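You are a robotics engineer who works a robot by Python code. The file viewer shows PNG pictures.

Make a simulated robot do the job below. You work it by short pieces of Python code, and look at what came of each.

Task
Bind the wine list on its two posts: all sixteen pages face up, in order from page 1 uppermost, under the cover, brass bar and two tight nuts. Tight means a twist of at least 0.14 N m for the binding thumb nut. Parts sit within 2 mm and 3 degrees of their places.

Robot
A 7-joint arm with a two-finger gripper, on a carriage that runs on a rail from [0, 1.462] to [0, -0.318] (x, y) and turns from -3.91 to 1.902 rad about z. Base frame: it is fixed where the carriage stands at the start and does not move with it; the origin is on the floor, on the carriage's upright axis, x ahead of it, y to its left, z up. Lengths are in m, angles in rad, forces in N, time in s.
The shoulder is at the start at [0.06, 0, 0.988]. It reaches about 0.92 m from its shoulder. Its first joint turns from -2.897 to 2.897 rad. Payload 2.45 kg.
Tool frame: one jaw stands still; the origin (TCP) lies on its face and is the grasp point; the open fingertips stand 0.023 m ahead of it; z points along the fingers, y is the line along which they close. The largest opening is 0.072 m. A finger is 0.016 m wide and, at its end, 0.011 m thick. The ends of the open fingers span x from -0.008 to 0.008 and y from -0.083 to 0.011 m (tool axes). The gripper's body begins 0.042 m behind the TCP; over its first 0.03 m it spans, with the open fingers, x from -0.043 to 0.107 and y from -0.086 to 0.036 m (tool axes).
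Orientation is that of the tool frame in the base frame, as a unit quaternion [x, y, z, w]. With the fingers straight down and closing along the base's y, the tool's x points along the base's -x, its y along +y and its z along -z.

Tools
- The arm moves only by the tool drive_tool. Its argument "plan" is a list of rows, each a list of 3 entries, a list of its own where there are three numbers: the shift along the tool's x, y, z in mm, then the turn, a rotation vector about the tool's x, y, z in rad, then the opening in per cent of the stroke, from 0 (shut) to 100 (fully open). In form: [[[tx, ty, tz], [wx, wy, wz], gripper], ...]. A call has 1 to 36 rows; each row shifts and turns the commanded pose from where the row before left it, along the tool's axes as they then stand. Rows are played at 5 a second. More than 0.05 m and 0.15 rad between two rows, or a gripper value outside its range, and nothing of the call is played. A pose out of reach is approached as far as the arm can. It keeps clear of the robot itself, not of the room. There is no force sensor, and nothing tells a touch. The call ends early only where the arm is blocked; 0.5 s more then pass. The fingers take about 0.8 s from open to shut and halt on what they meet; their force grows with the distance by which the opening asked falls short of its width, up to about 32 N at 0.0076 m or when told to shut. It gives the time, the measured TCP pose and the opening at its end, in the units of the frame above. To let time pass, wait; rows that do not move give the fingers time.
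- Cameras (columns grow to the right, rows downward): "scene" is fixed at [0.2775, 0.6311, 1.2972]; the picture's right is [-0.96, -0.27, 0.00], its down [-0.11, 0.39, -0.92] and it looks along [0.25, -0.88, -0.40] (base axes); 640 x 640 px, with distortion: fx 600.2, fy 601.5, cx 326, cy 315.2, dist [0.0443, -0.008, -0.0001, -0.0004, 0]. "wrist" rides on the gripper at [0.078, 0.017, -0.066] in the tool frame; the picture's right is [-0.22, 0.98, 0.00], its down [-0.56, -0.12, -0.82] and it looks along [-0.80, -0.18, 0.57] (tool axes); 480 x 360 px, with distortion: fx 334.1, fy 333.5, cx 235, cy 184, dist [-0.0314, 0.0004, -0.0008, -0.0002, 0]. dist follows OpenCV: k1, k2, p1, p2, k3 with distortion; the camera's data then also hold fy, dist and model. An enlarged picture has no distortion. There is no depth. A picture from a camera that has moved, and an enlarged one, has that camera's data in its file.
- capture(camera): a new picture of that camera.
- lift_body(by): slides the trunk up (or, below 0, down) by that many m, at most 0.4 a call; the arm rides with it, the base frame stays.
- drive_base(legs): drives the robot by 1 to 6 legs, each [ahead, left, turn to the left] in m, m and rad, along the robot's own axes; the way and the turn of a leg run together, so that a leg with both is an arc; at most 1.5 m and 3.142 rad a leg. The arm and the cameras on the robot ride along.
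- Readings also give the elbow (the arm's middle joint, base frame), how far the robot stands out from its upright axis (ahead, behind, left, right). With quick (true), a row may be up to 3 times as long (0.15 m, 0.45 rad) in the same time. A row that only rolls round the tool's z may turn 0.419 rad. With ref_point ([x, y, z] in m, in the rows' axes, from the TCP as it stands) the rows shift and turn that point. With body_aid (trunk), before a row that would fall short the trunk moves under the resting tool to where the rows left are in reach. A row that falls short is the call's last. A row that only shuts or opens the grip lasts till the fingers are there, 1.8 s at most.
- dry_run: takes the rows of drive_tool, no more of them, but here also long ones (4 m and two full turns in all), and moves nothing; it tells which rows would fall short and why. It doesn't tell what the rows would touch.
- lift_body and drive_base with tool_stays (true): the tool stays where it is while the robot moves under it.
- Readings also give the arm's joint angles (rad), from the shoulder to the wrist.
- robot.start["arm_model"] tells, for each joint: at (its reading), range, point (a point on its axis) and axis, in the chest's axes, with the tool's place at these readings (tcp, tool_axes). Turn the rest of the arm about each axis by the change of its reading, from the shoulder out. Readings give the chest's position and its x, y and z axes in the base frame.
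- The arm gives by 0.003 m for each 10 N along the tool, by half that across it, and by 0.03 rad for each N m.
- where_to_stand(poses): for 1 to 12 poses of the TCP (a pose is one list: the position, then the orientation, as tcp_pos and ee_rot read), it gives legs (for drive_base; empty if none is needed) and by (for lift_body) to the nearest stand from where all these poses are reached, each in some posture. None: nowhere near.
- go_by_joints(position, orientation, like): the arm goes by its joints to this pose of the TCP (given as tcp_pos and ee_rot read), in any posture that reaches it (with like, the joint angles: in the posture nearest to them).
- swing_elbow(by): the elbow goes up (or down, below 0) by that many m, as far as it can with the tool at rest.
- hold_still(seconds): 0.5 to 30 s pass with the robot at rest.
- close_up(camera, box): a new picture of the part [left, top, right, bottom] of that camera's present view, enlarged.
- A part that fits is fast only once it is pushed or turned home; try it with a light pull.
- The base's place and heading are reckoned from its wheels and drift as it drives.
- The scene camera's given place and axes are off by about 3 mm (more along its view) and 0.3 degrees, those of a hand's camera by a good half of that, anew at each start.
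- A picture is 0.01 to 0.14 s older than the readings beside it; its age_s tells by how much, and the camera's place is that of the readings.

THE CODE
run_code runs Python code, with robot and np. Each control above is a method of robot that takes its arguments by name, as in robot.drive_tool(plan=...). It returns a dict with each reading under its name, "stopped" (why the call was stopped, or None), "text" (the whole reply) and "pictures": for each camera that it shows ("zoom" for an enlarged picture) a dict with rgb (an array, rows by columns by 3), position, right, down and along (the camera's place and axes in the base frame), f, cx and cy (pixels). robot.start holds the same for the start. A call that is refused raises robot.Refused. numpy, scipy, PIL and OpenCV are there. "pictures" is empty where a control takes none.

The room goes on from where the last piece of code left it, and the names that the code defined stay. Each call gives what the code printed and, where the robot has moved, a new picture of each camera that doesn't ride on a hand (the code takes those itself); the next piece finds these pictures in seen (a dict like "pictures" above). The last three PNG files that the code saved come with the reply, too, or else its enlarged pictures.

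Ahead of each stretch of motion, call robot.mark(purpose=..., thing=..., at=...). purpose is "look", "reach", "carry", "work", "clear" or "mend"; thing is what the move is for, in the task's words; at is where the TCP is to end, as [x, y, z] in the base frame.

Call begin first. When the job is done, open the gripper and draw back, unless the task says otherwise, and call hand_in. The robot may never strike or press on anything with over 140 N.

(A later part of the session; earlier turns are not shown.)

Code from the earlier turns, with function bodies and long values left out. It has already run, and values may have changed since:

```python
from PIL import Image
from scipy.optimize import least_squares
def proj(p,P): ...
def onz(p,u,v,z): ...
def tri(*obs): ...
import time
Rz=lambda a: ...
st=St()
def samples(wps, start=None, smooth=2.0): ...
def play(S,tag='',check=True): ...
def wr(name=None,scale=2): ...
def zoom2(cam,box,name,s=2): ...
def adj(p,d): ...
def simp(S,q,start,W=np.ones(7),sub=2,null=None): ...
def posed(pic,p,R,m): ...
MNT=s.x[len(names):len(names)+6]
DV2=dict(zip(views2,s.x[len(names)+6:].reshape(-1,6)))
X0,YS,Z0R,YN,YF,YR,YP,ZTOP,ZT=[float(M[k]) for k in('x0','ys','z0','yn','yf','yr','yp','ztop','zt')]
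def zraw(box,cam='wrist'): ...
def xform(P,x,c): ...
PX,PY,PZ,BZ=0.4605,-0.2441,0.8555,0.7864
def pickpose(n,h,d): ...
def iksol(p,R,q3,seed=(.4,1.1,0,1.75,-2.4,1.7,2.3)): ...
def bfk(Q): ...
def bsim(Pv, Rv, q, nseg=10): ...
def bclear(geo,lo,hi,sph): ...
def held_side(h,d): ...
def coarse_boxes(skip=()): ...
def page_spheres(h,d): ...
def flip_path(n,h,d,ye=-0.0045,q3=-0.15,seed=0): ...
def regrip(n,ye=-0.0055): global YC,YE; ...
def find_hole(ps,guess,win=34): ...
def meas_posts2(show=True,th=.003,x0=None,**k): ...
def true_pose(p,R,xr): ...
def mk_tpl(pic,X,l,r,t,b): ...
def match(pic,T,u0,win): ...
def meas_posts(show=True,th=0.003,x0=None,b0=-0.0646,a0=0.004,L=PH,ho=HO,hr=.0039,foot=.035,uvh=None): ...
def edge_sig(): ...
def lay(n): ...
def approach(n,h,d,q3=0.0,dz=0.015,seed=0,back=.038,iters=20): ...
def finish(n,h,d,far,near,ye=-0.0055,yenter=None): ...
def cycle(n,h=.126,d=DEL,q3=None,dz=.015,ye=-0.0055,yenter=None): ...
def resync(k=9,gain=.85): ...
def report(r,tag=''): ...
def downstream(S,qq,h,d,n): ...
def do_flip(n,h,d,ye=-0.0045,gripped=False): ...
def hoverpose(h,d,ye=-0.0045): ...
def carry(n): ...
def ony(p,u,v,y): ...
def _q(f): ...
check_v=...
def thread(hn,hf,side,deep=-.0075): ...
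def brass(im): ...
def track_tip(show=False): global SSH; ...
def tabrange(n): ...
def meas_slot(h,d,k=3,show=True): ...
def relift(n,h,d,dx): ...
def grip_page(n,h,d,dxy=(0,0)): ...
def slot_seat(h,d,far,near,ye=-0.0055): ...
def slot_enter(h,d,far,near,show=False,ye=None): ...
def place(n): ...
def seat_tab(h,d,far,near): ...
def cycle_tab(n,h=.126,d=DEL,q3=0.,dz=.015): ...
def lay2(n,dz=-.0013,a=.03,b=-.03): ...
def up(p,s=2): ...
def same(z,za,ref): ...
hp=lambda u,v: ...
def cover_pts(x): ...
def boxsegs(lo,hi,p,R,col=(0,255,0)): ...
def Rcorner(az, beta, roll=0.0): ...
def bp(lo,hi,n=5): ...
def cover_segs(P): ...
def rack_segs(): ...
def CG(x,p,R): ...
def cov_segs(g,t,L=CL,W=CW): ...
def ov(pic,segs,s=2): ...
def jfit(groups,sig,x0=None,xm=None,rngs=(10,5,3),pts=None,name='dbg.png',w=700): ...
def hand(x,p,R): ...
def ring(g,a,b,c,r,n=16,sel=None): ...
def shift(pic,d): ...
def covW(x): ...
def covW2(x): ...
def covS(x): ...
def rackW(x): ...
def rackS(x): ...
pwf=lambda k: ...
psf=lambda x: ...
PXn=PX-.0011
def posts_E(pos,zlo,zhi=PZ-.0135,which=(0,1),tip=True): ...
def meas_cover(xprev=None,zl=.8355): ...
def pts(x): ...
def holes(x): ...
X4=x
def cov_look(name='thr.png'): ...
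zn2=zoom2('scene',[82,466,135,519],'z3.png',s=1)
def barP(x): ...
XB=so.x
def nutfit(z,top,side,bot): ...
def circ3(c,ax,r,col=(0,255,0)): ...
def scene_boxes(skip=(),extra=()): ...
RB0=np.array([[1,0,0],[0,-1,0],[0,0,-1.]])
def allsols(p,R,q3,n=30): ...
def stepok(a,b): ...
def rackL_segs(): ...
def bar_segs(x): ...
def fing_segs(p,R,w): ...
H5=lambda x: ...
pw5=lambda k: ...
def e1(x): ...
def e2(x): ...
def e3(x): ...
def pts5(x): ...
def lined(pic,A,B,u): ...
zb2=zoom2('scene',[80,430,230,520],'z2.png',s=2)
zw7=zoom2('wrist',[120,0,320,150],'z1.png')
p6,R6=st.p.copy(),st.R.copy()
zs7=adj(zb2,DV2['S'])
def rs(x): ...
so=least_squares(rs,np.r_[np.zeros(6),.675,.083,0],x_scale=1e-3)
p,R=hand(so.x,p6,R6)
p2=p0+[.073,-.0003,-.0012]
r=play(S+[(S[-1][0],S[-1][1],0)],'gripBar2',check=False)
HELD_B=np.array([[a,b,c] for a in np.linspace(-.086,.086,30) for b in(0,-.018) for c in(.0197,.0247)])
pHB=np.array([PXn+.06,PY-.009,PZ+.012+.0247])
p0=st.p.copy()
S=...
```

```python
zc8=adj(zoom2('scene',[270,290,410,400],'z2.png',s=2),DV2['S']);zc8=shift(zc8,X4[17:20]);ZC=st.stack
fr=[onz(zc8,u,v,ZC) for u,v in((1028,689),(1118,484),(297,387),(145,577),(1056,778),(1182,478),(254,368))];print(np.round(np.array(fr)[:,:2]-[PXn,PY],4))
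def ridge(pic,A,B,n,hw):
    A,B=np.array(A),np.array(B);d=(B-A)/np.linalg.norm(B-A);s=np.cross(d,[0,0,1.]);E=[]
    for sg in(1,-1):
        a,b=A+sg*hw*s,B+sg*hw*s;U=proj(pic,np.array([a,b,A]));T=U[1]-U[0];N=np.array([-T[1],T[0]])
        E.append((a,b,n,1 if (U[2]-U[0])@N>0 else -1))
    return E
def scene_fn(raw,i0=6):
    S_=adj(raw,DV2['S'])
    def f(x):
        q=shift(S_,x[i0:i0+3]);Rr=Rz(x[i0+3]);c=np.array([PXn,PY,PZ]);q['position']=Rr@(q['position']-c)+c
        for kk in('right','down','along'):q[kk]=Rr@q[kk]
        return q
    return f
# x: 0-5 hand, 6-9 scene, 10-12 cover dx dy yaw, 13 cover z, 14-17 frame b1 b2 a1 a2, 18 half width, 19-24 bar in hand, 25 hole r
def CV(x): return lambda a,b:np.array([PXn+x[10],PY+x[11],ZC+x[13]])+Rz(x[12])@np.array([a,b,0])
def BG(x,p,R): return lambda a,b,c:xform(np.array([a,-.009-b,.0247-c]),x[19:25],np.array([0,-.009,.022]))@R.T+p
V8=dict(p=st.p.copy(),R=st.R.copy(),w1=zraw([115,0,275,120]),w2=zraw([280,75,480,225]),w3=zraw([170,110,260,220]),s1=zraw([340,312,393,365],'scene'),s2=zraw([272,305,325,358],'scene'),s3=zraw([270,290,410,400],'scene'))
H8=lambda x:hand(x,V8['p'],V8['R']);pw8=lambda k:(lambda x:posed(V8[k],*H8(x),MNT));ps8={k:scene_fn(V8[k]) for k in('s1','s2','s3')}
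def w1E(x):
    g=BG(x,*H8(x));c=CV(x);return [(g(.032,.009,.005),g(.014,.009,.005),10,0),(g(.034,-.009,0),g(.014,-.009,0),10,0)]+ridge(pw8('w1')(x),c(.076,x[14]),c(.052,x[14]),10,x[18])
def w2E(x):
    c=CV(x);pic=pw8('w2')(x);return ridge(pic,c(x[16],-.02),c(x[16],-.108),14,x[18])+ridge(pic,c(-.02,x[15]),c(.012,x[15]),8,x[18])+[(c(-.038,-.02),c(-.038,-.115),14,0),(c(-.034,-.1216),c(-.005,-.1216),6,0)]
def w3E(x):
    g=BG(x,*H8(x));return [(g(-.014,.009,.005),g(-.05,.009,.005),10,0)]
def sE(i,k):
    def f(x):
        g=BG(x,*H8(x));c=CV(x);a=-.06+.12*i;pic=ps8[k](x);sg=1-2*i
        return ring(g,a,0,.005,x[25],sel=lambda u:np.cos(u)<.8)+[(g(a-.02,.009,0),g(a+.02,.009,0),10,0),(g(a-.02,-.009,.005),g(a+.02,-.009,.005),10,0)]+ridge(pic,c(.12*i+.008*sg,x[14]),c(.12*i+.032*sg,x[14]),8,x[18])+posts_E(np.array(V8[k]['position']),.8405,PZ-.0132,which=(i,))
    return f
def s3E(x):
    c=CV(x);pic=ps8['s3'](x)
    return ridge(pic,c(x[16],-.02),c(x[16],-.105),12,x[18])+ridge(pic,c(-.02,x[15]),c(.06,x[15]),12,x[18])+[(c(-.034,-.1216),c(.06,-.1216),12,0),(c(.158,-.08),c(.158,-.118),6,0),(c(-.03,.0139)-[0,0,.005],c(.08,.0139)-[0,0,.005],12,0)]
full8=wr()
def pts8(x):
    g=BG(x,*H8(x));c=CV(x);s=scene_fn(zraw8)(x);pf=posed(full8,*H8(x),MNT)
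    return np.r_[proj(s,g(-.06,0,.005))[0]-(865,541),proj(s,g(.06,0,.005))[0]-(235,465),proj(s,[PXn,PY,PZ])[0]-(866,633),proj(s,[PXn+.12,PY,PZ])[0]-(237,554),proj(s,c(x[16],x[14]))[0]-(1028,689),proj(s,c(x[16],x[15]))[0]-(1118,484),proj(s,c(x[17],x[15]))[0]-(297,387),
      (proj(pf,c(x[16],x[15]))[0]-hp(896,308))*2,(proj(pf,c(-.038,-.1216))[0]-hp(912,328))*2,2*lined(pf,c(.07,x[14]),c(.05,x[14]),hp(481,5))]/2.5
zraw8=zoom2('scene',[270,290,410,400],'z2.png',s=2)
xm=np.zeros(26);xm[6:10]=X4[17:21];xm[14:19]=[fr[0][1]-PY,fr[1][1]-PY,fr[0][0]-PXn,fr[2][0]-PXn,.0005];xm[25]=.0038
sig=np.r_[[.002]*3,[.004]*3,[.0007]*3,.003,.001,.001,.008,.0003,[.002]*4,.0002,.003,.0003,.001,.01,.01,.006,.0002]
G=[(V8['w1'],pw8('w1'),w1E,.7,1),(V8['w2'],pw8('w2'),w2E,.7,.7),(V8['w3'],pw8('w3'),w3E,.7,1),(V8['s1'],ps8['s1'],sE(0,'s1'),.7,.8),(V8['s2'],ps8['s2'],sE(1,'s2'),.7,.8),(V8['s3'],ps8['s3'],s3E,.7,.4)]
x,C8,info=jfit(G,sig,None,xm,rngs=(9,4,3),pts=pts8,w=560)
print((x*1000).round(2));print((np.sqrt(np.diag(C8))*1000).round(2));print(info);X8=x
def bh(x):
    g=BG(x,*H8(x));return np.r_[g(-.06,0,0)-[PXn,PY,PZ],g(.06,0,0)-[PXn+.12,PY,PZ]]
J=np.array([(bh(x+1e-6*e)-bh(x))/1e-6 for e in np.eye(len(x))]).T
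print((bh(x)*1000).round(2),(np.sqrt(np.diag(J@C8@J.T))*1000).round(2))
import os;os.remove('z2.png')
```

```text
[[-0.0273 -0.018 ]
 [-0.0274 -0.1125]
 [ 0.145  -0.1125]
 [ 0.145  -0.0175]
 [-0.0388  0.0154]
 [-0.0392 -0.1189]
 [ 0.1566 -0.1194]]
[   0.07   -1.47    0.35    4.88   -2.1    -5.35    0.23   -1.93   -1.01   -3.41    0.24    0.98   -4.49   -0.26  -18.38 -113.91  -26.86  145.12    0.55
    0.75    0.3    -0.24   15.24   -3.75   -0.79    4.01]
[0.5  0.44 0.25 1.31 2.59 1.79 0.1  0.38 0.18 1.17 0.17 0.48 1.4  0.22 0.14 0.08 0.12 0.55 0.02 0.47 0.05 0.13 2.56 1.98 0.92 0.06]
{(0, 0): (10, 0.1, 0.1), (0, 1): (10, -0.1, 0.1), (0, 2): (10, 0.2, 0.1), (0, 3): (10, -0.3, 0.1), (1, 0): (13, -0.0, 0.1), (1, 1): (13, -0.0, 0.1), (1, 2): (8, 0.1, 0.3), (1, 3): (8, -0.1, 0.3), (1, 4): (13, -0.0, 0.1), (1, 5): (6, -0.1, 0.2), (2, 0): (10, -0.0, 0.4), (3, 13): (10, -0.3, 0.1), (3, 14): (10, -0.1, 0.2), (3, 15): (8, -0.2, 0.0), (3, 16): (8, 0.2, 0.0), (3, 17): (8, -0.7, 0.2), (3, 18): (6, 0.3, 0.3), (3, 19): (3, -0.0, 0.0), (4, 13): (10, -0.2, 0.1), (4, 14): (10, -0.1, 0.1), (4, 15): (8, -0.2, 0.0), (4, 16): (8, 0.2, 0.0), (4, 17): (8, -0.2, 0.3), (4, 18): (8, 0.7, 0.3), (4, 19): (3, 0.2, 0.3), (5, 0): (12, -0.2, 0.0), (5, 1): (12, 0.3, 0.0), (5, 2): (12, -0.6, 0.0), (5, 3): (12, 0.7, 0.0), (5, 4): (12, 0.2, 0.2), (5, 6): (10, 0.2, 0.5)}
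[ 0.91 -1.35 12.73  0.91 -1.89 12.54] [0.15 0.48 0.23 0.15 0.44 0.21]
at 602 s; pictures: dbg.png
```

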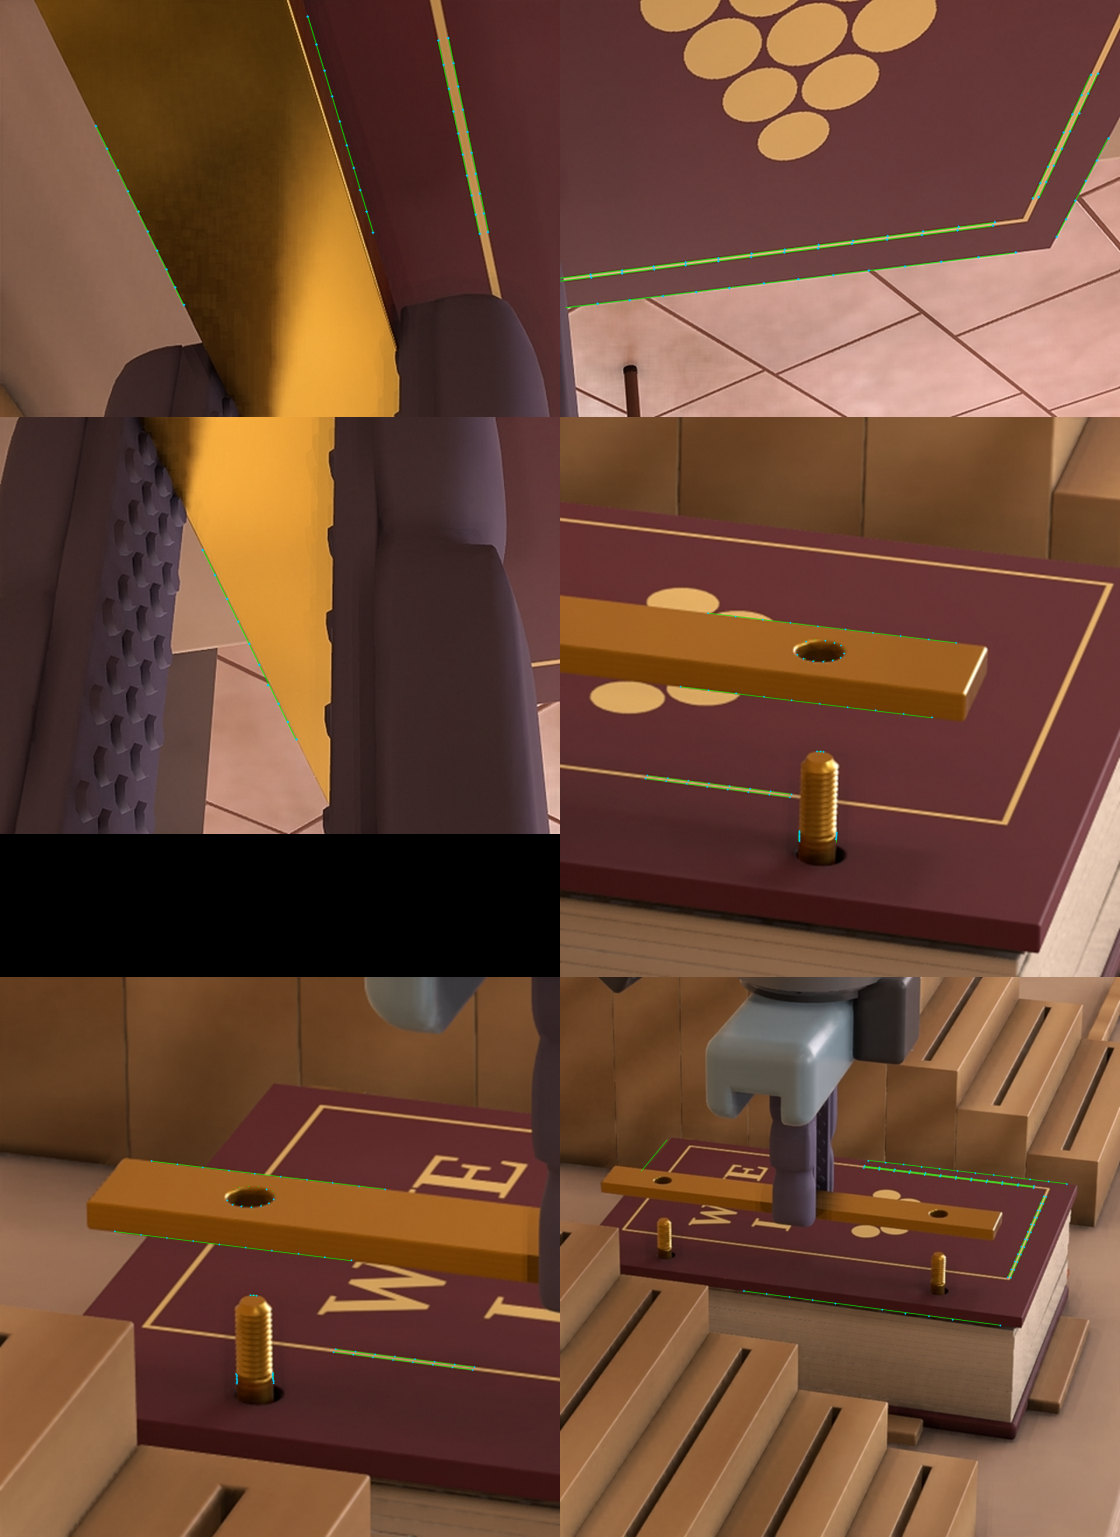

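```python
hh=bh(X8);z=(hh[2]+hh[5])/2;Rr=Rz(.0045);cc=st.p+[0,.009,0]
p1=cc+Rr@(st.p-cc)-[(hh[0]+hh[3])/2,(hh[1]+hh[4])/2,z];R1=Rr@st.R
r=play([(p1+[0,0,a],R1,0) for a in (z*.62,z*.3,.001,-.0015,-.0045,-.008)],'thread',check=False);time.sleep(.3)
def bar_look(name='thr.png'):
    a=zraw([340,318,393,371],'scene')['rgb'];b=zraw([272,311,325,364],'scene')['rgb']
    Image.fromarray(np.hstack([b,a])).save(name)
bar_look()
```

```text
thread t 603.8 err [-2.5 -1.5 -1.5] [ 2.  0. -1.] w 0.0174 q [ 0.67  0.85 -0.16  1.25 -0.2   1.24  1.94]
at 604 s; pictures: scene, thr.png
```

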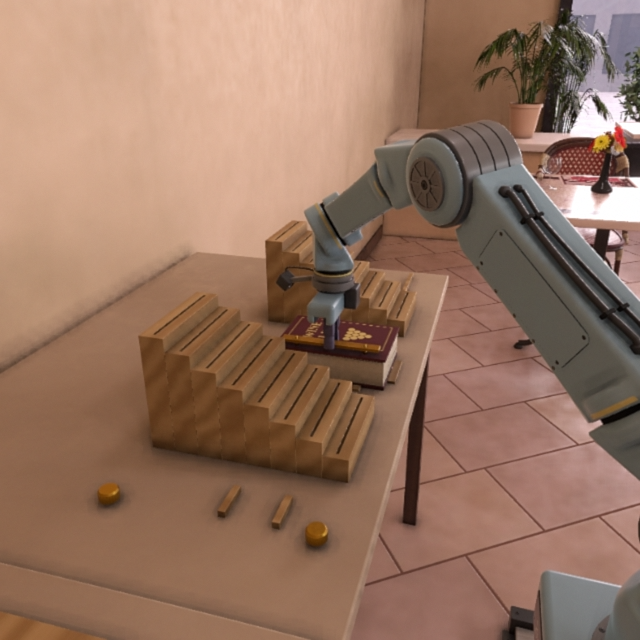

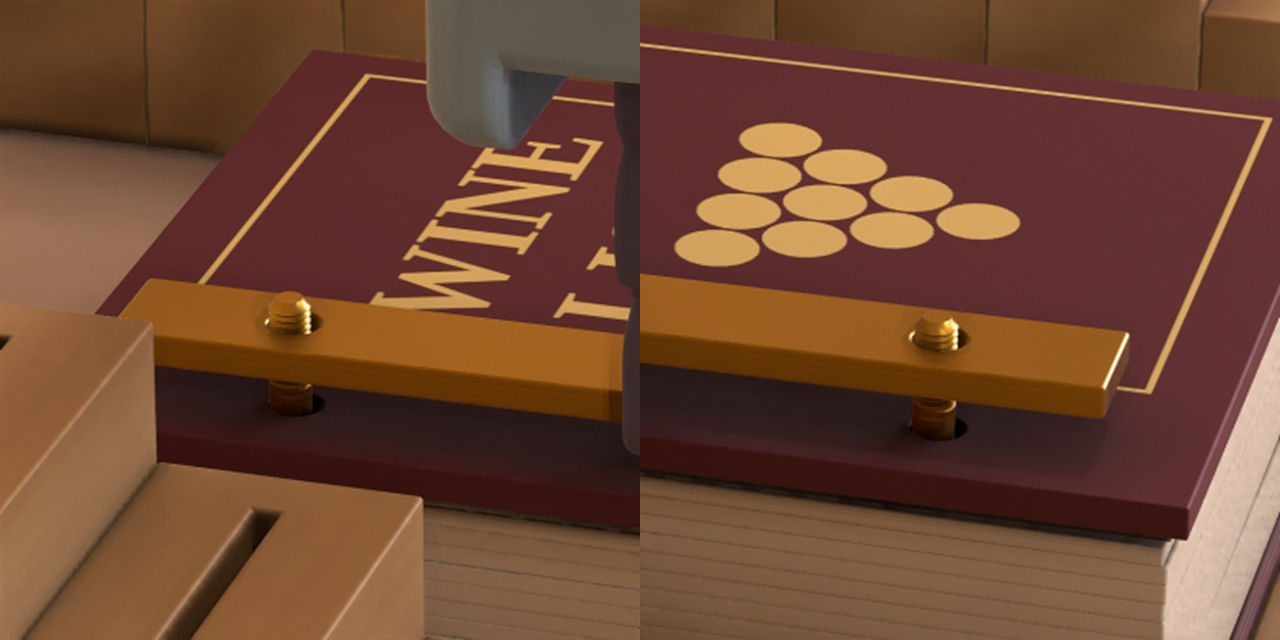

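```python
p1=st.p.copy()
r=play([(p1+[0,0,-a],st.R,0) for a in (.003,.0058,.0076)],'barDown',check=False);time.sleep(.25)
bar_look()
```

```text
barDown t 604.7 err [-1.3 -1.6  1.3] [ 4.  4. -1.] w 0.0174 q [ 0.67  0.86 -0.16  1.25 -0.2   1.24  1.94]
at 605 s; pictures: scene, thr.png
```

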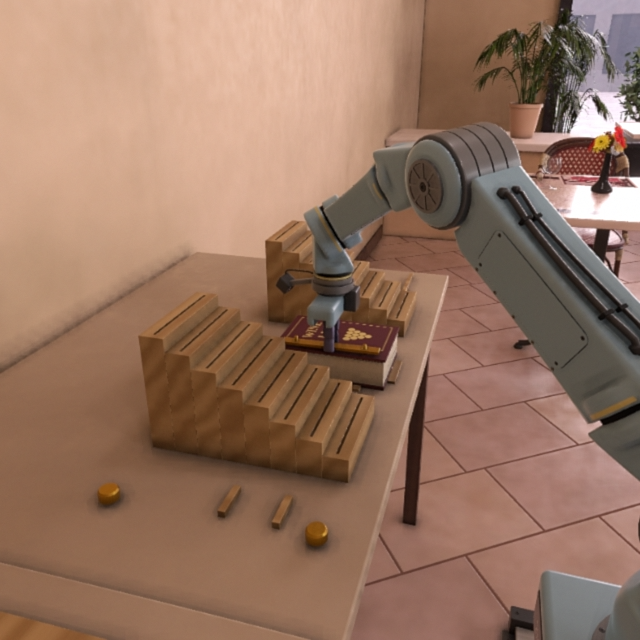

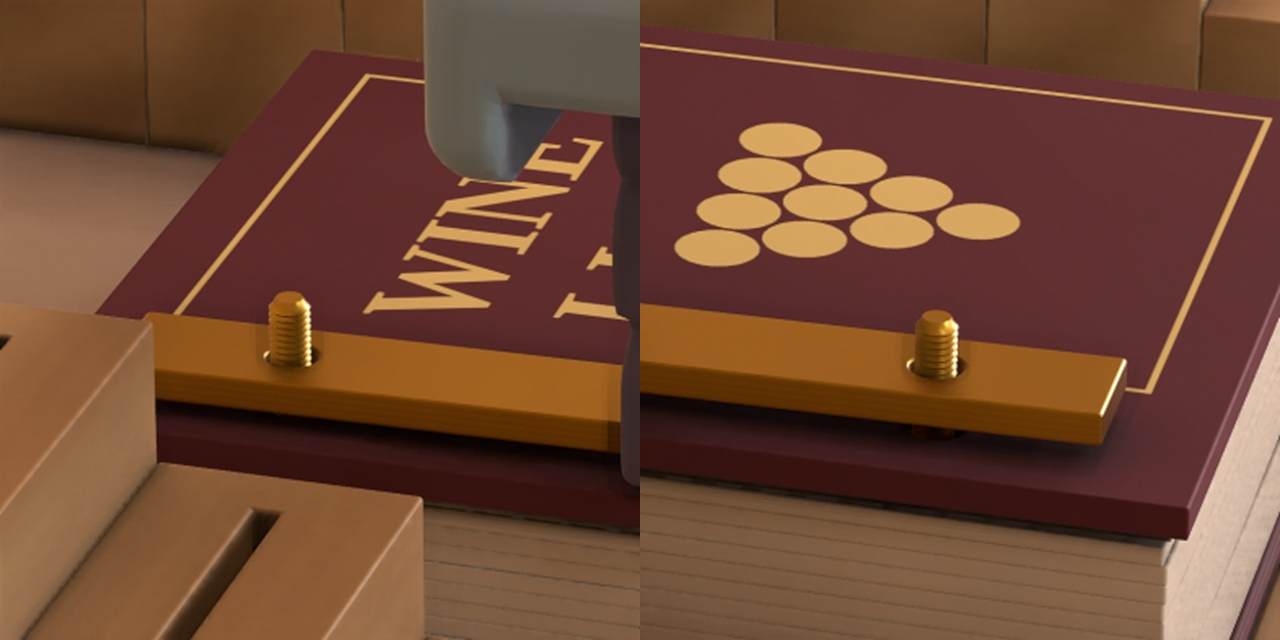

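```python
V8o=V8
V8=dict(p=st.p.copy(),R=st.R.copy(),w1=zraw([115,0,275,120]),w2=zraw([280,95,480,245]),w3=zraw([170,110,260,220]),w4=zraw([230,0,390,120]),s1=zraw([340,318,393,371],'scene'),s2=zraw([272,311,325,364],'scene'),s3=zraw([270,290,410,400],'scene'))
ps8={k:scene_fn(V8[k]) for k in('s1','s2','s3')}
def w1E(x):
    g=BG(x,*H8(x));return [(g(.032,.009,.005),g(.014,.009,.005),10,0),(g(.034,-.009,.005),g(.014,-.009,.005),10,0)]
def w4E(x):
    c=CV(x);return ridge(pw8('w4')(x),c(.092,x[14]),c(.072,x[14]),10,x[18])
def sE(i,k):
    def f(x):
        g=BG(x,*H8(x));c=CV(x);a=-.06+.12*i
        return ring(g,a,0,.005,x[25],sel=lambda u:np.sin(u)>-.5 and np.cos(u)<.95)+[(g(a-.02,.009,0),g(a+.015,.009,0),10,0),(g(a-.02,-.009,.005),g(a-.007,-.009,.005),6,0),(g(a+.007,-.009,.005),g(a+.02,-.009,.005),6,0)]+posts_E(np.array(V8[k]['position']),.8405,PZ-.0132,which=(i,))[2:]
    return f
xm9=X8.copy();xm9[:6]=0;x0=xm9.copy();x0[:3]=[0,-.0015,.003]
sig9=np.r_[[.002]*3,[.004]*3,[.0001]*3,.0003,[.0001]*2,.0005,.0001,[.0001]*4,.00005,.0005,.0001,.0005,.005,.01,.002,.0001]
G=[(V8['w1'],pw8('w1'),w1E,.7,.5),(V8['w2'],pw8('w2'),w2E,.7,1),(V8['w3'],pw8('w3'),w3E,.7,.5),(V8['w4'],pw8('w4'),w4E,.7,1),(V8['s1'],ps8['s1'],sE(0,'s1'),.7,.5),(V8['s2'],ps8['s2'],sE(1,'s2'),.7,.5)]
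def pts9(x):
    g=BG(x,*H8(x));return np.r_[proj(ps8['s1'](x),g(-.06,0,.005))[0]-(297,366),proj(ps8['s2'](x),g(.06,0,.005))[0]-(291,356)]/1.5
x,C9,info=jfit(G,sig9,x0,xm9,rngs=(12,5,3),pts=pts9,w=560)
print((x*1000).round(2));print(info);X9=x
J=np.array([(bh(x+1e-6*e)-bh(x))/1e-6 for e in np.eye(len(x))]).T
print((bh(x)*1000).round(2),(np.sqrt(np.diag(J@C9@J.T))*1000).round(2))
```

```text
[   0.03   -1.82    2.24    5.12   -2.58   -1.99    0.23   -1.93   -1.02   -3.4     0.24    0.98   -4.47   -0.23  -18.35 -113.94  -26.94  145.12    0.52
    0.75    0.33   -0.36   12.39  -15.13    1.81    4.05]
{(0, 0): (10, 0.1, 0.1), (0, 1): (10, -0.1, 0.1), (1, 0): (14, -0.2, 0.0), (1, 1): (14, 0.0, 0.0), (1, 2): (2, 0.0, 0.1), (1, 3): (3, -0.1, 0.2), (1, 4): (14, 0.1, 0.0), (2, 0): (10, -0.1, 0.1), (3, 0): (9, 0.1, 0.0), (3, 1): (9, -0.1, 0.1), (4, 10): (10, 0.1, 0.1), (4, 11): (6, -0.0, 0.1), (4, 12): (6, -0.0, 0.0), (4, 13): (3, -0.3, 0.2), (5, 10): (10, -0.1, 0.2), (5, 11): (6, -0.0, 0.1), (5, 12): (5, 0.0, 0.1), (5, 13): (3, 0.1, 0.1)}
[ -0.08  -0.42 -12.84  -0.09  -0.32 -14.35] [0.12 0.16 0.09 0.12 0.16 0.09]
at 605 s; pictures: dbg.png
```

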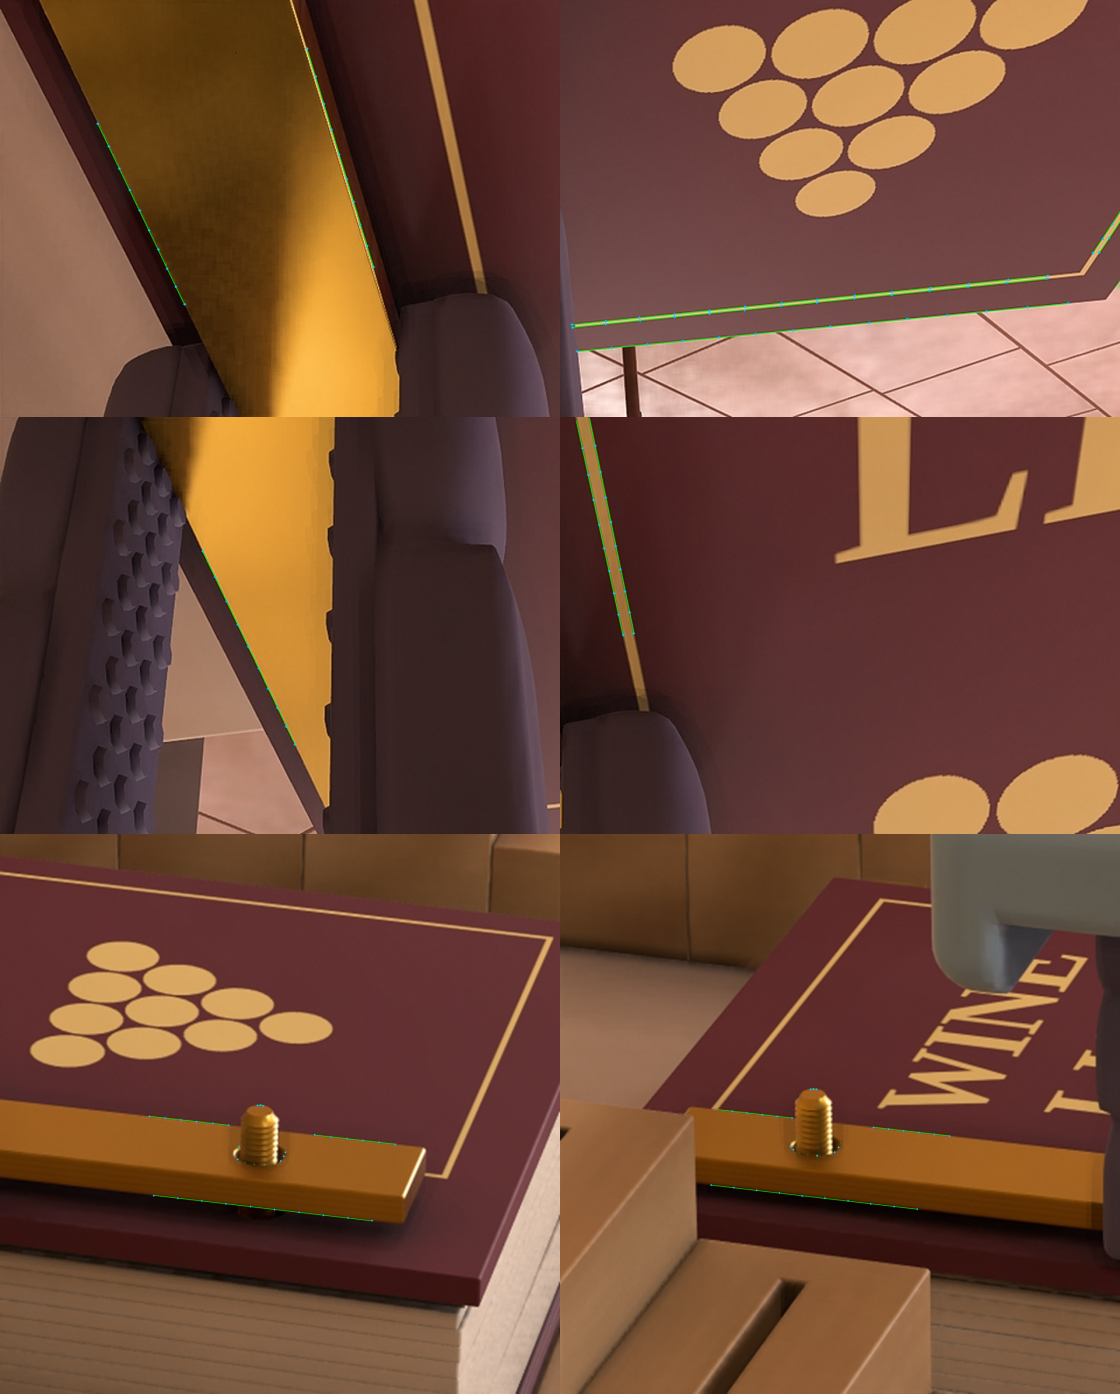

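```python
p1=st.p.copy()
robot.mark(purpose='mend',thing='brass bar',at=[float(p1[0]),float(p1[1]+.0008),float(p1[2]-.001)])
r=play([(p1+[0,dy,dz],st.R,0) for dy,dz in ((.0003,.0032),(.0008,.0036),(.0008,.0012),(.0008,-.001))],'barDown2',check=False);time.sleep(.25)
bar_look()
```

```text
barDown2 t 606.0 err [-0.6 -1.5 -1.1] [ 0. -4.  1.] w 0.0174 q [ 0.68  0.85 -0.13  1.26 -0.22  1.22  1.96]
at 606 s; pictures: scene, thr.png
```

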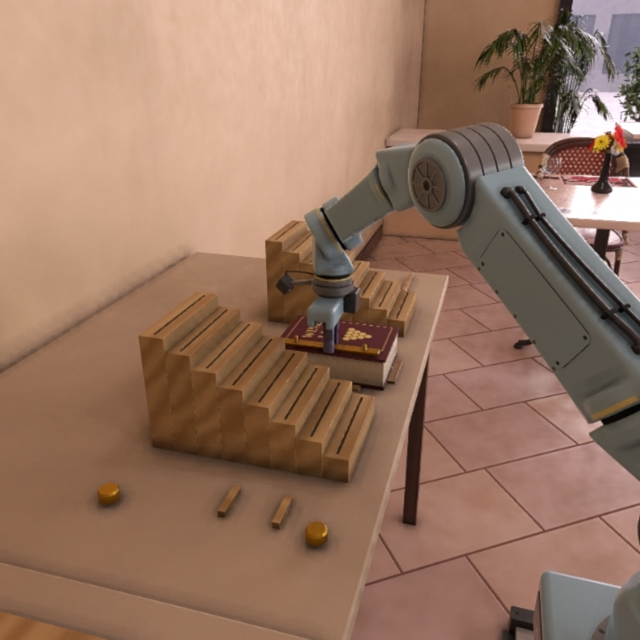

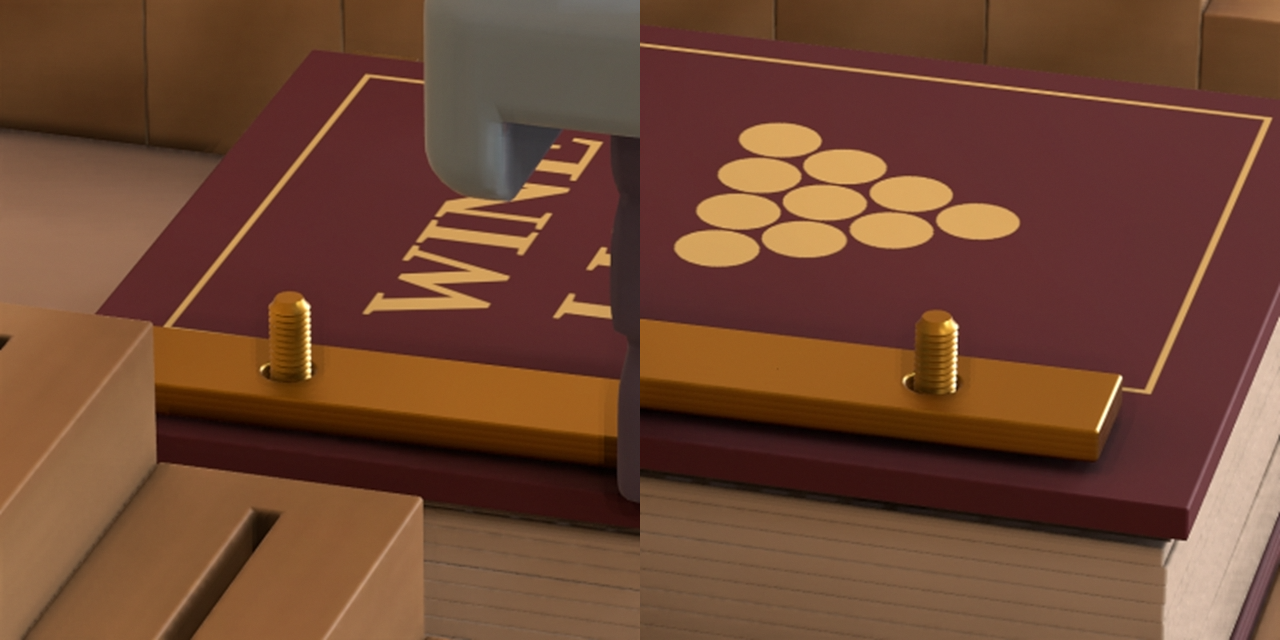

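```python
NR=.0133;NA=np.array([.434,.1215,ZT]);NB=np.array([.7048,.126,ZT])
def Rn(psi):return Rz(psi)@RB0
def nutpose(c,psi,tipz,gap=0.):
    R=Rn(psi);return np.array([c[0],c[1],tipz+.023])+R@[0,NR+gap,0],R
st.p=st.p+[0,-.001,0];p0=st.p.copy()
psiA=2.6;pA,RA=nutpose(NA,psiA,ZT+.028,.004)
S1=[(p0+[0,-.0004,0],st.R,30)]+samples([(p0+[0,-.0015,.03],st.R,40,.015)],start=(p0+[0,-.0004,0],st.R,30),smooth=1.)
S2=samples([([.505,-.20,.955],Rn(.45),50),([.46,-.04,.955],Rn(1.5),52),(pA+[0,-.005,.05],Rn(2.45),52),(pA,RA,52,.025)],start=S1[-1])
S=S1[:-1]+samples([(S1[-1][0],st.R,40,.015),([.505,-.20,.955],Rn(.45),50),([.46,-.04,.955],Rn(1.5),52),(pA+[0,-.005,.05],Rn(2.45),52),(pA,RA,52,.025)],start=S1[-2])
qq=check_v(S[3:],q=simp(S[:3],st.last['joint angles'],(st.p,st.R))[-1],start=S[2],thr=.03,tag='toNut');print(len(S))
assert min(v[0] for v in st.worst.values())>.005 and st.margin>.1
robot.mark(purpose='clear',thing='brass bar',at=[float(a) for a in S[2][0]])
play(S[:3],'offBar',check=False)
robot.mark(purpose='reach',thing='thumb nut',at=[float(a) for a in pA-[0,0,.024]])
play(S[3:],'aboveNutA');time.sleep(.3)
bar_look();wr('w.png')
```

```text
toNut 23 rows q [ 0.46  0.48  0.44  2.25 -0.57  0.57  0.71] lim j4 0.32 |j6|min 0.57 vmax 0.11 {'fix': (10, 'nutA', 22), 'mov': (11, 'nutA', 22)}
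26
offBar t 607.4 err [-1.5  0.5 -0.4] [-2.  2.  1.] w 0.0251 q [ 0.68  0.84 -0.14  1.24 -0.23  1.26  1.95] 
aboveNutA t 612.4 err [-1.6 -1.  -2.4] [ 2.  6. -3.] w 0.037 q [ 0.45  0.48  0.42  2.25 -0.56  0.57  0.69]
at 612 s; pictures: scene, thr.png, w.png
```

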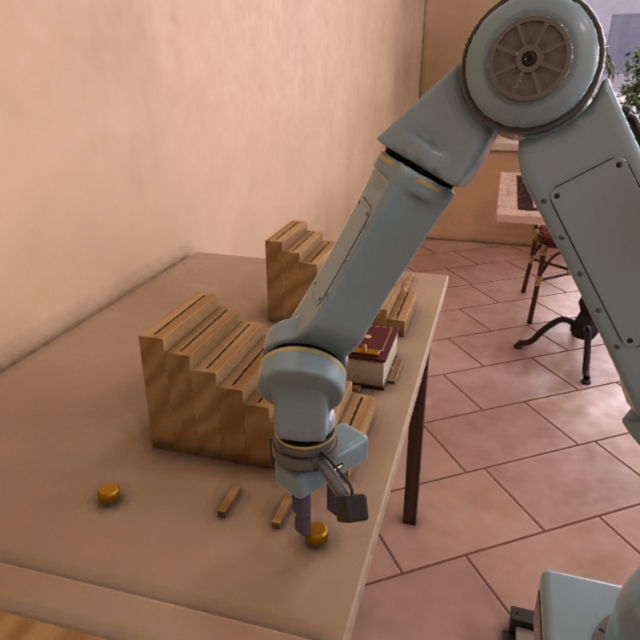

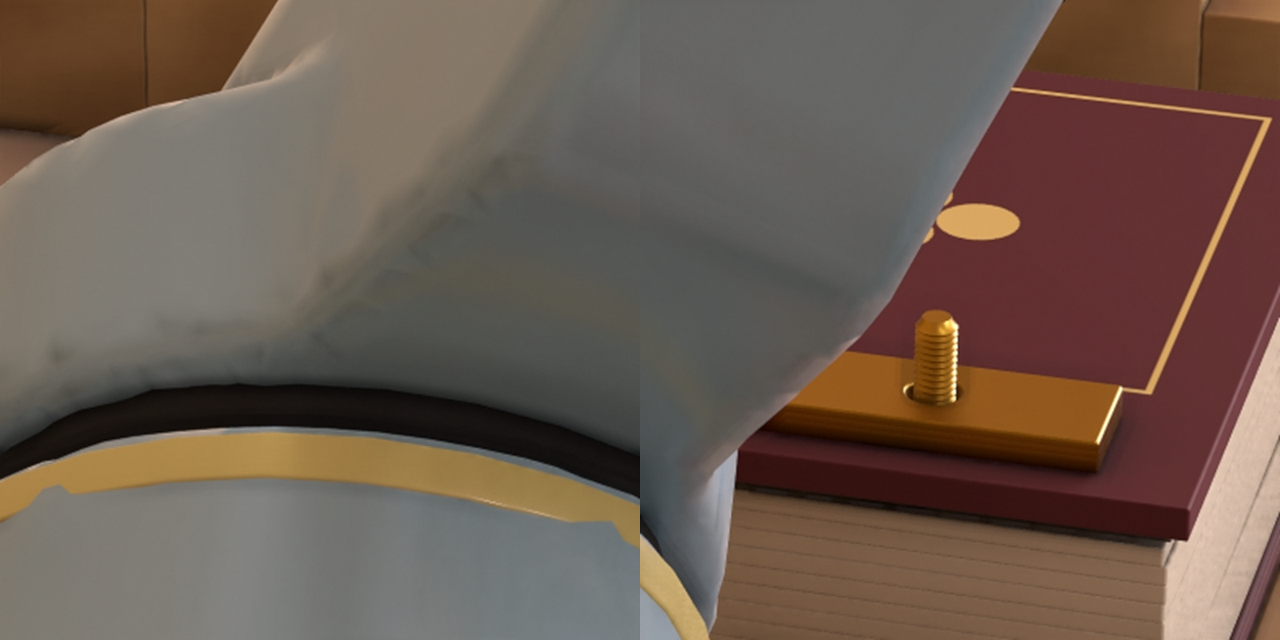

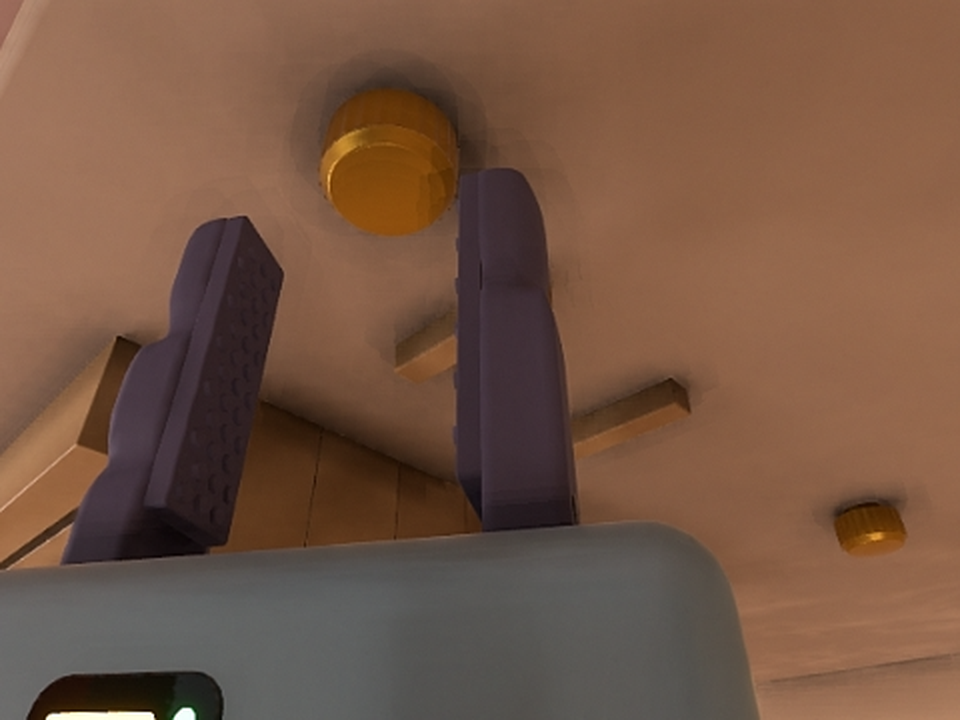

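```python
VN=dict(p=st.p.copy(),R=st.R.copy(),w=zoom2('wrist',[140,30,260,130],'z1.png'),b=zoom2('wrist',[400,235,470,290],'z3.png'),s=zoom2('scene',[285,495,345,555],'z2.png',s=1))
```

```text
at 612 s; pictures: z1.png, z3.png, z2.png
```

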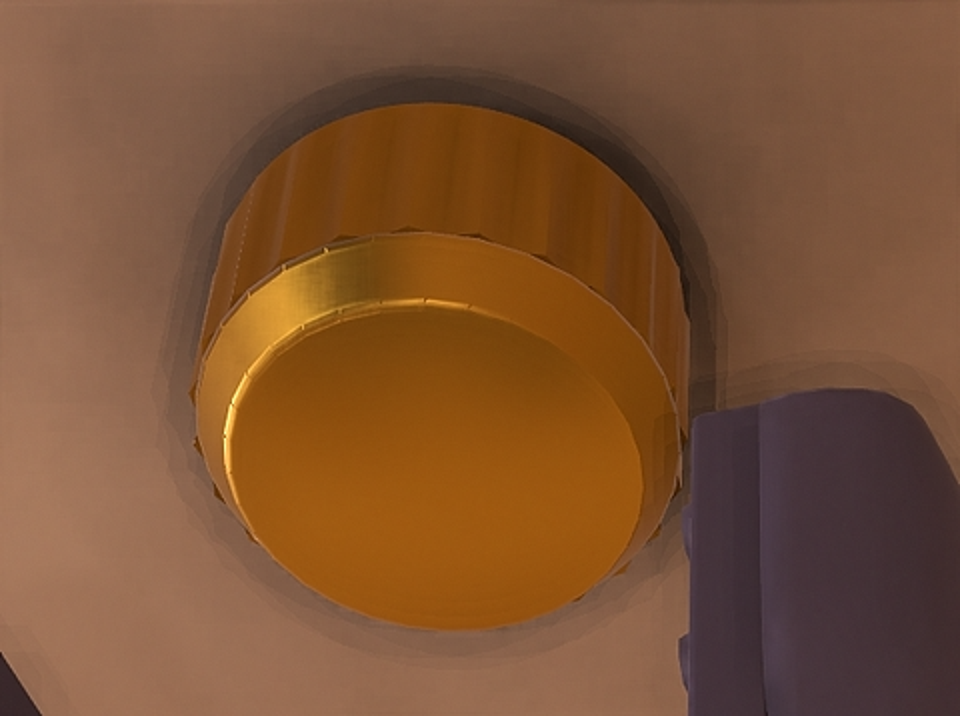

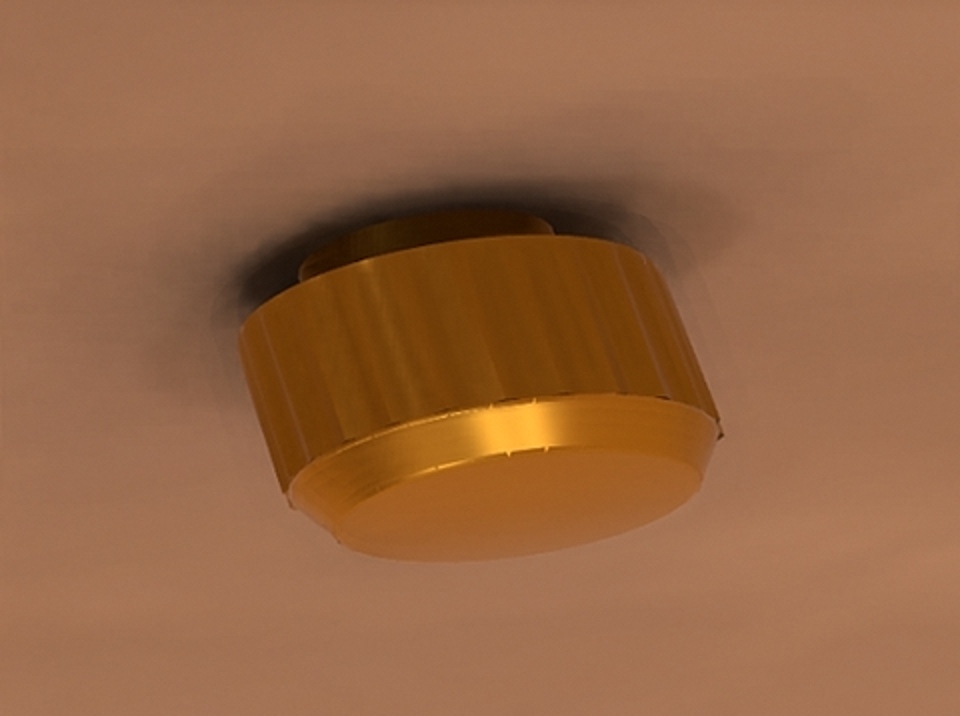

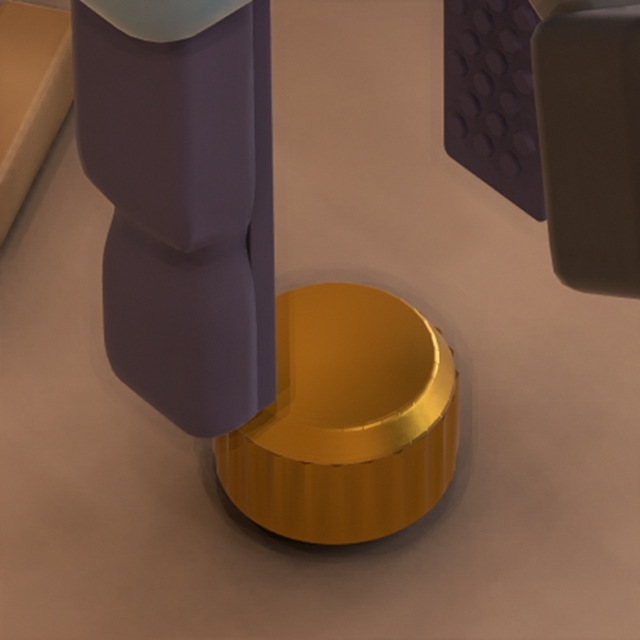

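```python
def NG(c,R=np.eye(3)):return lambda a,b,z:np.array(c)+R@np.array([a,b,z])
def arc(g,r,z,cam,c0,lo,hi,n=24):
    a0=np.arctan2(cam[1]-c0[1],cam[0]-c0[0])
    return ring(g,0,0,z,r,n=n,sel=lambda t:lo<=abs((t-a0+np.pi)%(2*np.pi)-np.pi)<=hi)
VN['wr']=zraw([140,30,260,130]);VN['sr']=zraw([285,495,345,555],'scene');VN['br']=zraw([400,235,470,290])
HN=lambda x:hand(x,VN['p'],VN['R']);SN=adj(VN['sr'],DV2['S']);pwN=lambda k:(lambda x:posed(VN[k],*HN(x),MNT));camw=pwN('wr')(np.zeros(6))['position']
# x: hand(6), nut top centre (3), r top, r body, chamfer, knurl bottom
def nW(x):
    g=NG(x[6:9]);return arc(g,x[9],0,camw,NA,2.0,3.2)+arc(g,x[10],-x[11],camw,NA,0,1.2)+arc(g,x[10],-x[12],camw,NA,0,1.2)+arc(g,x[9],0,camw,NA,0,.8)
def nS(x):
    g=NG(x[6:9]);sp=SN['position'];a0=np.arctan2(sp[1]-NA[1],sp[0]-NA[0])
    return ring(g,0,0,0,x[9],n=24,sel=lambda t:.2<(t-a0)%(2*np.pi)<3.5)+arc(g,x[10],-x[11],sp,NA,0,.8)+arc(g,x[10],-x[12],sp,NA,0,1.2)
def ptsN(x):
    p,R=HN(x);pf=posed(VN['w'],p,R,MNT);w=.0372
    return np.r_[(proj(pf,x[6:9])[0]-(434,463))/6,(proj(SN,x[6:9])[0]-(336,356))/3,(proj(SN,p+R@[-.0078,-w,.023])[0]-(446,152))/2,(proj(SN,p+R@[.0078,-w,.023])[0]-(544,222))/2]
xm=np.r_[np.zeros(6),.4335,.1233,.7985,.011,.013,.003,.014]
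x,C,info=jfit([(VN['wr'],pwN('wr'),nW,1,1),(VN['sr'],lambda x:SN,nS,1,1)],[.002]*3+[.004]*3+[.002,.002,.0007,.0003,.0003,.0005,.0007],None,xm,rngs=(9,4,3),pts=ptsN,w=640)
print((x*1000).round(2),(np.sqrt(np.diag(C))*1000).round(2),ptsN(x).round(1));XN=x
p,R=HN(x);print('nut top in tool',(R.T@(x[6:9]-p)*1000).round(2))
# collar from the side view of the other nut
pb=posed(VN['b'],p,R,MNT);D=np.linalg.norm(np.r_[NB[:2],.79]-pb['position']);s_=D/pb['f']*1000
print('mm per px',s_,'collar dia',np.hypot(553-299,228-277)*s_,'head dia',np.hypot(655-238,265-335)*s_, 'elev',np.degrees(np.arcsin((pb['position'][2]-.785)/D)))
print(tri((pb,520,497),(adj(zn2,DV2['S']),312,270)))
```

```text
[ -2.83   0.92   0.14  -0.67   4.61   1.69 433.71 123.09 798.2   10.9   13.07   2.83  13.87] [0.22 0.58 0.56 3.3  3.22 3.65 0.2  0.62 0.6  0.04 0.1  0.13 0.14] [ 0.3  2.5 -0.6 -0.5 -0.7  0.8 -0.2  2.1]
nut top in tool [ -1.93 -15.32  33.48]
mm per px 0.08200338834044053 collar dia 21.21289922973601 head dia 34.67386031183274 elev 19.04871994439984
(array([0.7031, 0.1282, 0.7986]), [0.17, 0.17])
at 612 s; pictures: dbg.png
```

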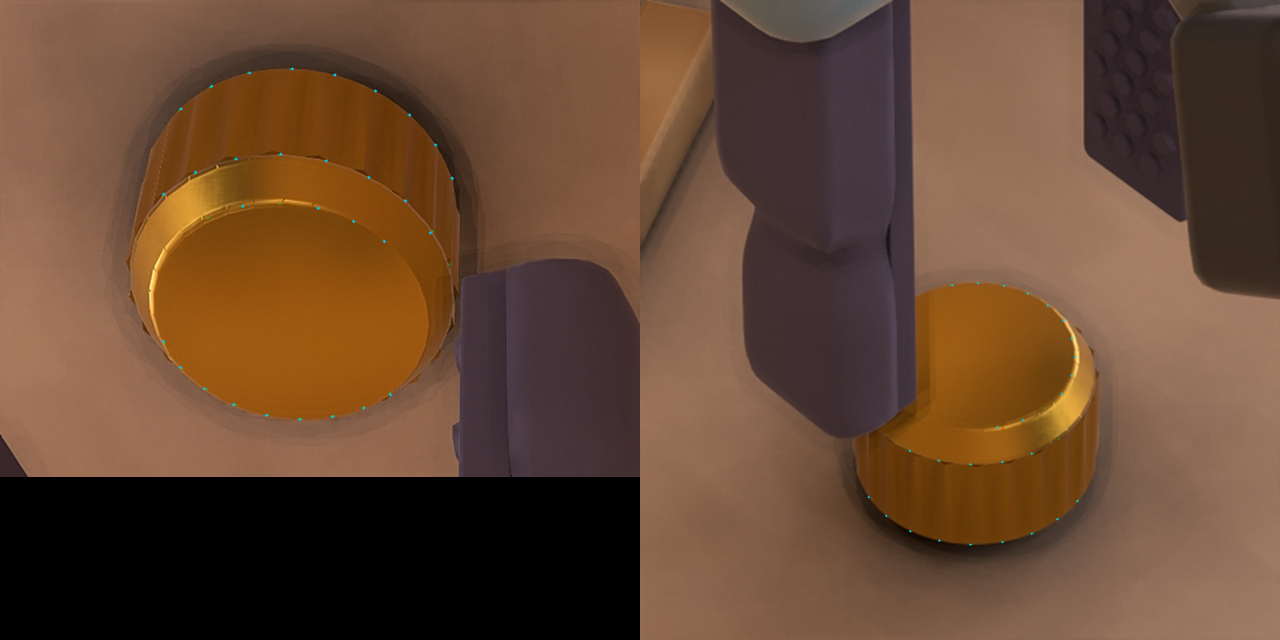

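```python
NR=.013;NB=np.array([.7031,.1282,ZT])
nt=R.T@(XN[6:9]-p);pg=st.p+st.R@[nt[0],nt[1]+NR+.0008,nt[2]-.0085]
S=samples([(pg+st.R@[0,.0015,-.004],None,50,.012),(pg,None,46,.005)],smooth=1.2)
r=play(S+[(S[-1][0],S[-1][1],0)],'gripNutA',check=False);assert .023<r['gripper_width']<.028
time.sleep(.1);zoom2('wrist',[120,60,300,195],'z1.png')
P0=np.array([PXn,PY,PZ])
def carry_nut(c,psi0,psi1,hov=.010):
    pe,Re=nutpose(c,psi1,PZ+hov+.0035);p0=st.p.copy();ps=lambda t:Rn(psi0+(psi1-psi0)*t)
    return samples([(p0+[0,0,.03],ps(.02),0,.02),(np.r_[p0[:2]*.8+pe[:2]*.2,.94],ps(.3),0),(np.r_[p0[:2]*.35+pe[:2]*.65,.965],ps(.7),0),(pe+[0,0,.03],ps(.97),0),(pe,Re,0,.015)])
for psi1 in(4.8,5.0):
    S=carry_nut(P0,psiA,psi1);qq=check_v(S[1:],q=simp(S[:1],st.last['joint angles'],(st.p,st.R))[-1],start=S[0],skip=('nutA',),thr=.03,tag='carry')
```

```text
gripNutA t 614.0 err [-1.  -1.6  0.4] [ 2.  8. -1.] w 0.0245 q [ 0.42  0.53  0.37  2.26 -0.58  0.49  0.74] 
carry 20 rows q [ 1.31  0.83  0.82  1.5  -1.01  1.29 -2.37] lim j4 0.32 |j6|min 0.55 vmax 0.23 {'fix': (17, 'post0', 19), 'mov': (14, 'post0', 19)}
carry 21 rows q [ 1.32  0.85  0.85  1.49 -1.05  1.32 -2.56] lim j4 0.32 |j6|min 0.55 vmax 0.22 {'fix': (17, 'post0', 20), 'mov': (14, 'post0', 20)}
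at 614 s; pictures: scene, z1.png
```

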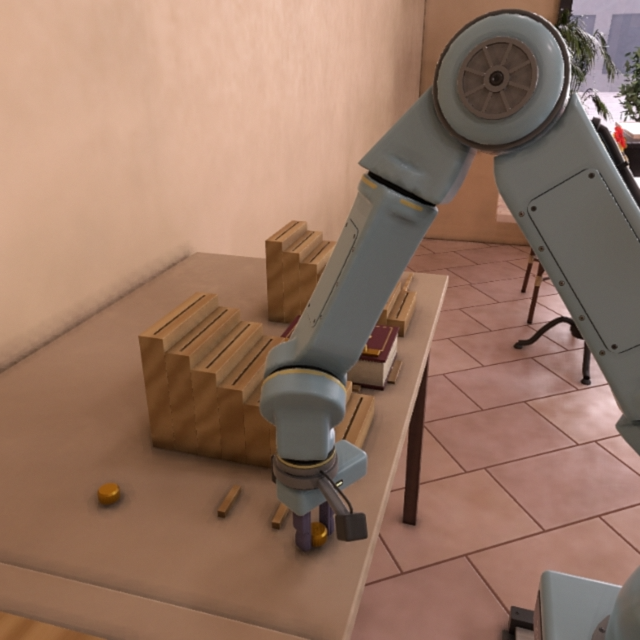

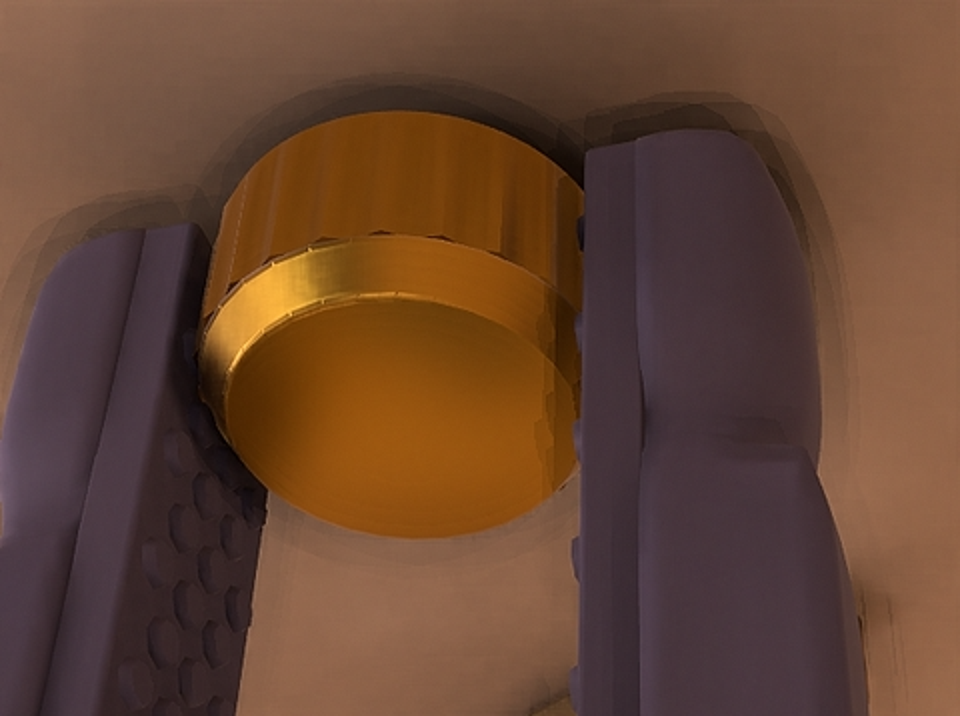

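```python
psi=5.0;S=carry_nut(P0,psiA,psi)
robot.mark(purpose='carry',thing='thumb nut',at=[float(S[-1][0][0]),float(S[-1][0][1]),.875])
play(S,'hoverNutA');time.sleep(.3)
wr('w.png');zoom2('scene',[335,305,395,365],'z2.png',s=2);zoom2('wrist',[120,20,300,155],'z1.png')
```

```text
hoverNutA t 618.9 err [-1.9 -0.9 -2.1] [-0.  3.  1.] w 0.0242 q [ 1.32  0.85  0.85  1.49 -1.05  1.32 -2.56]
at 619 s; pictures: scene, w.png, z2.png, z1.png
```

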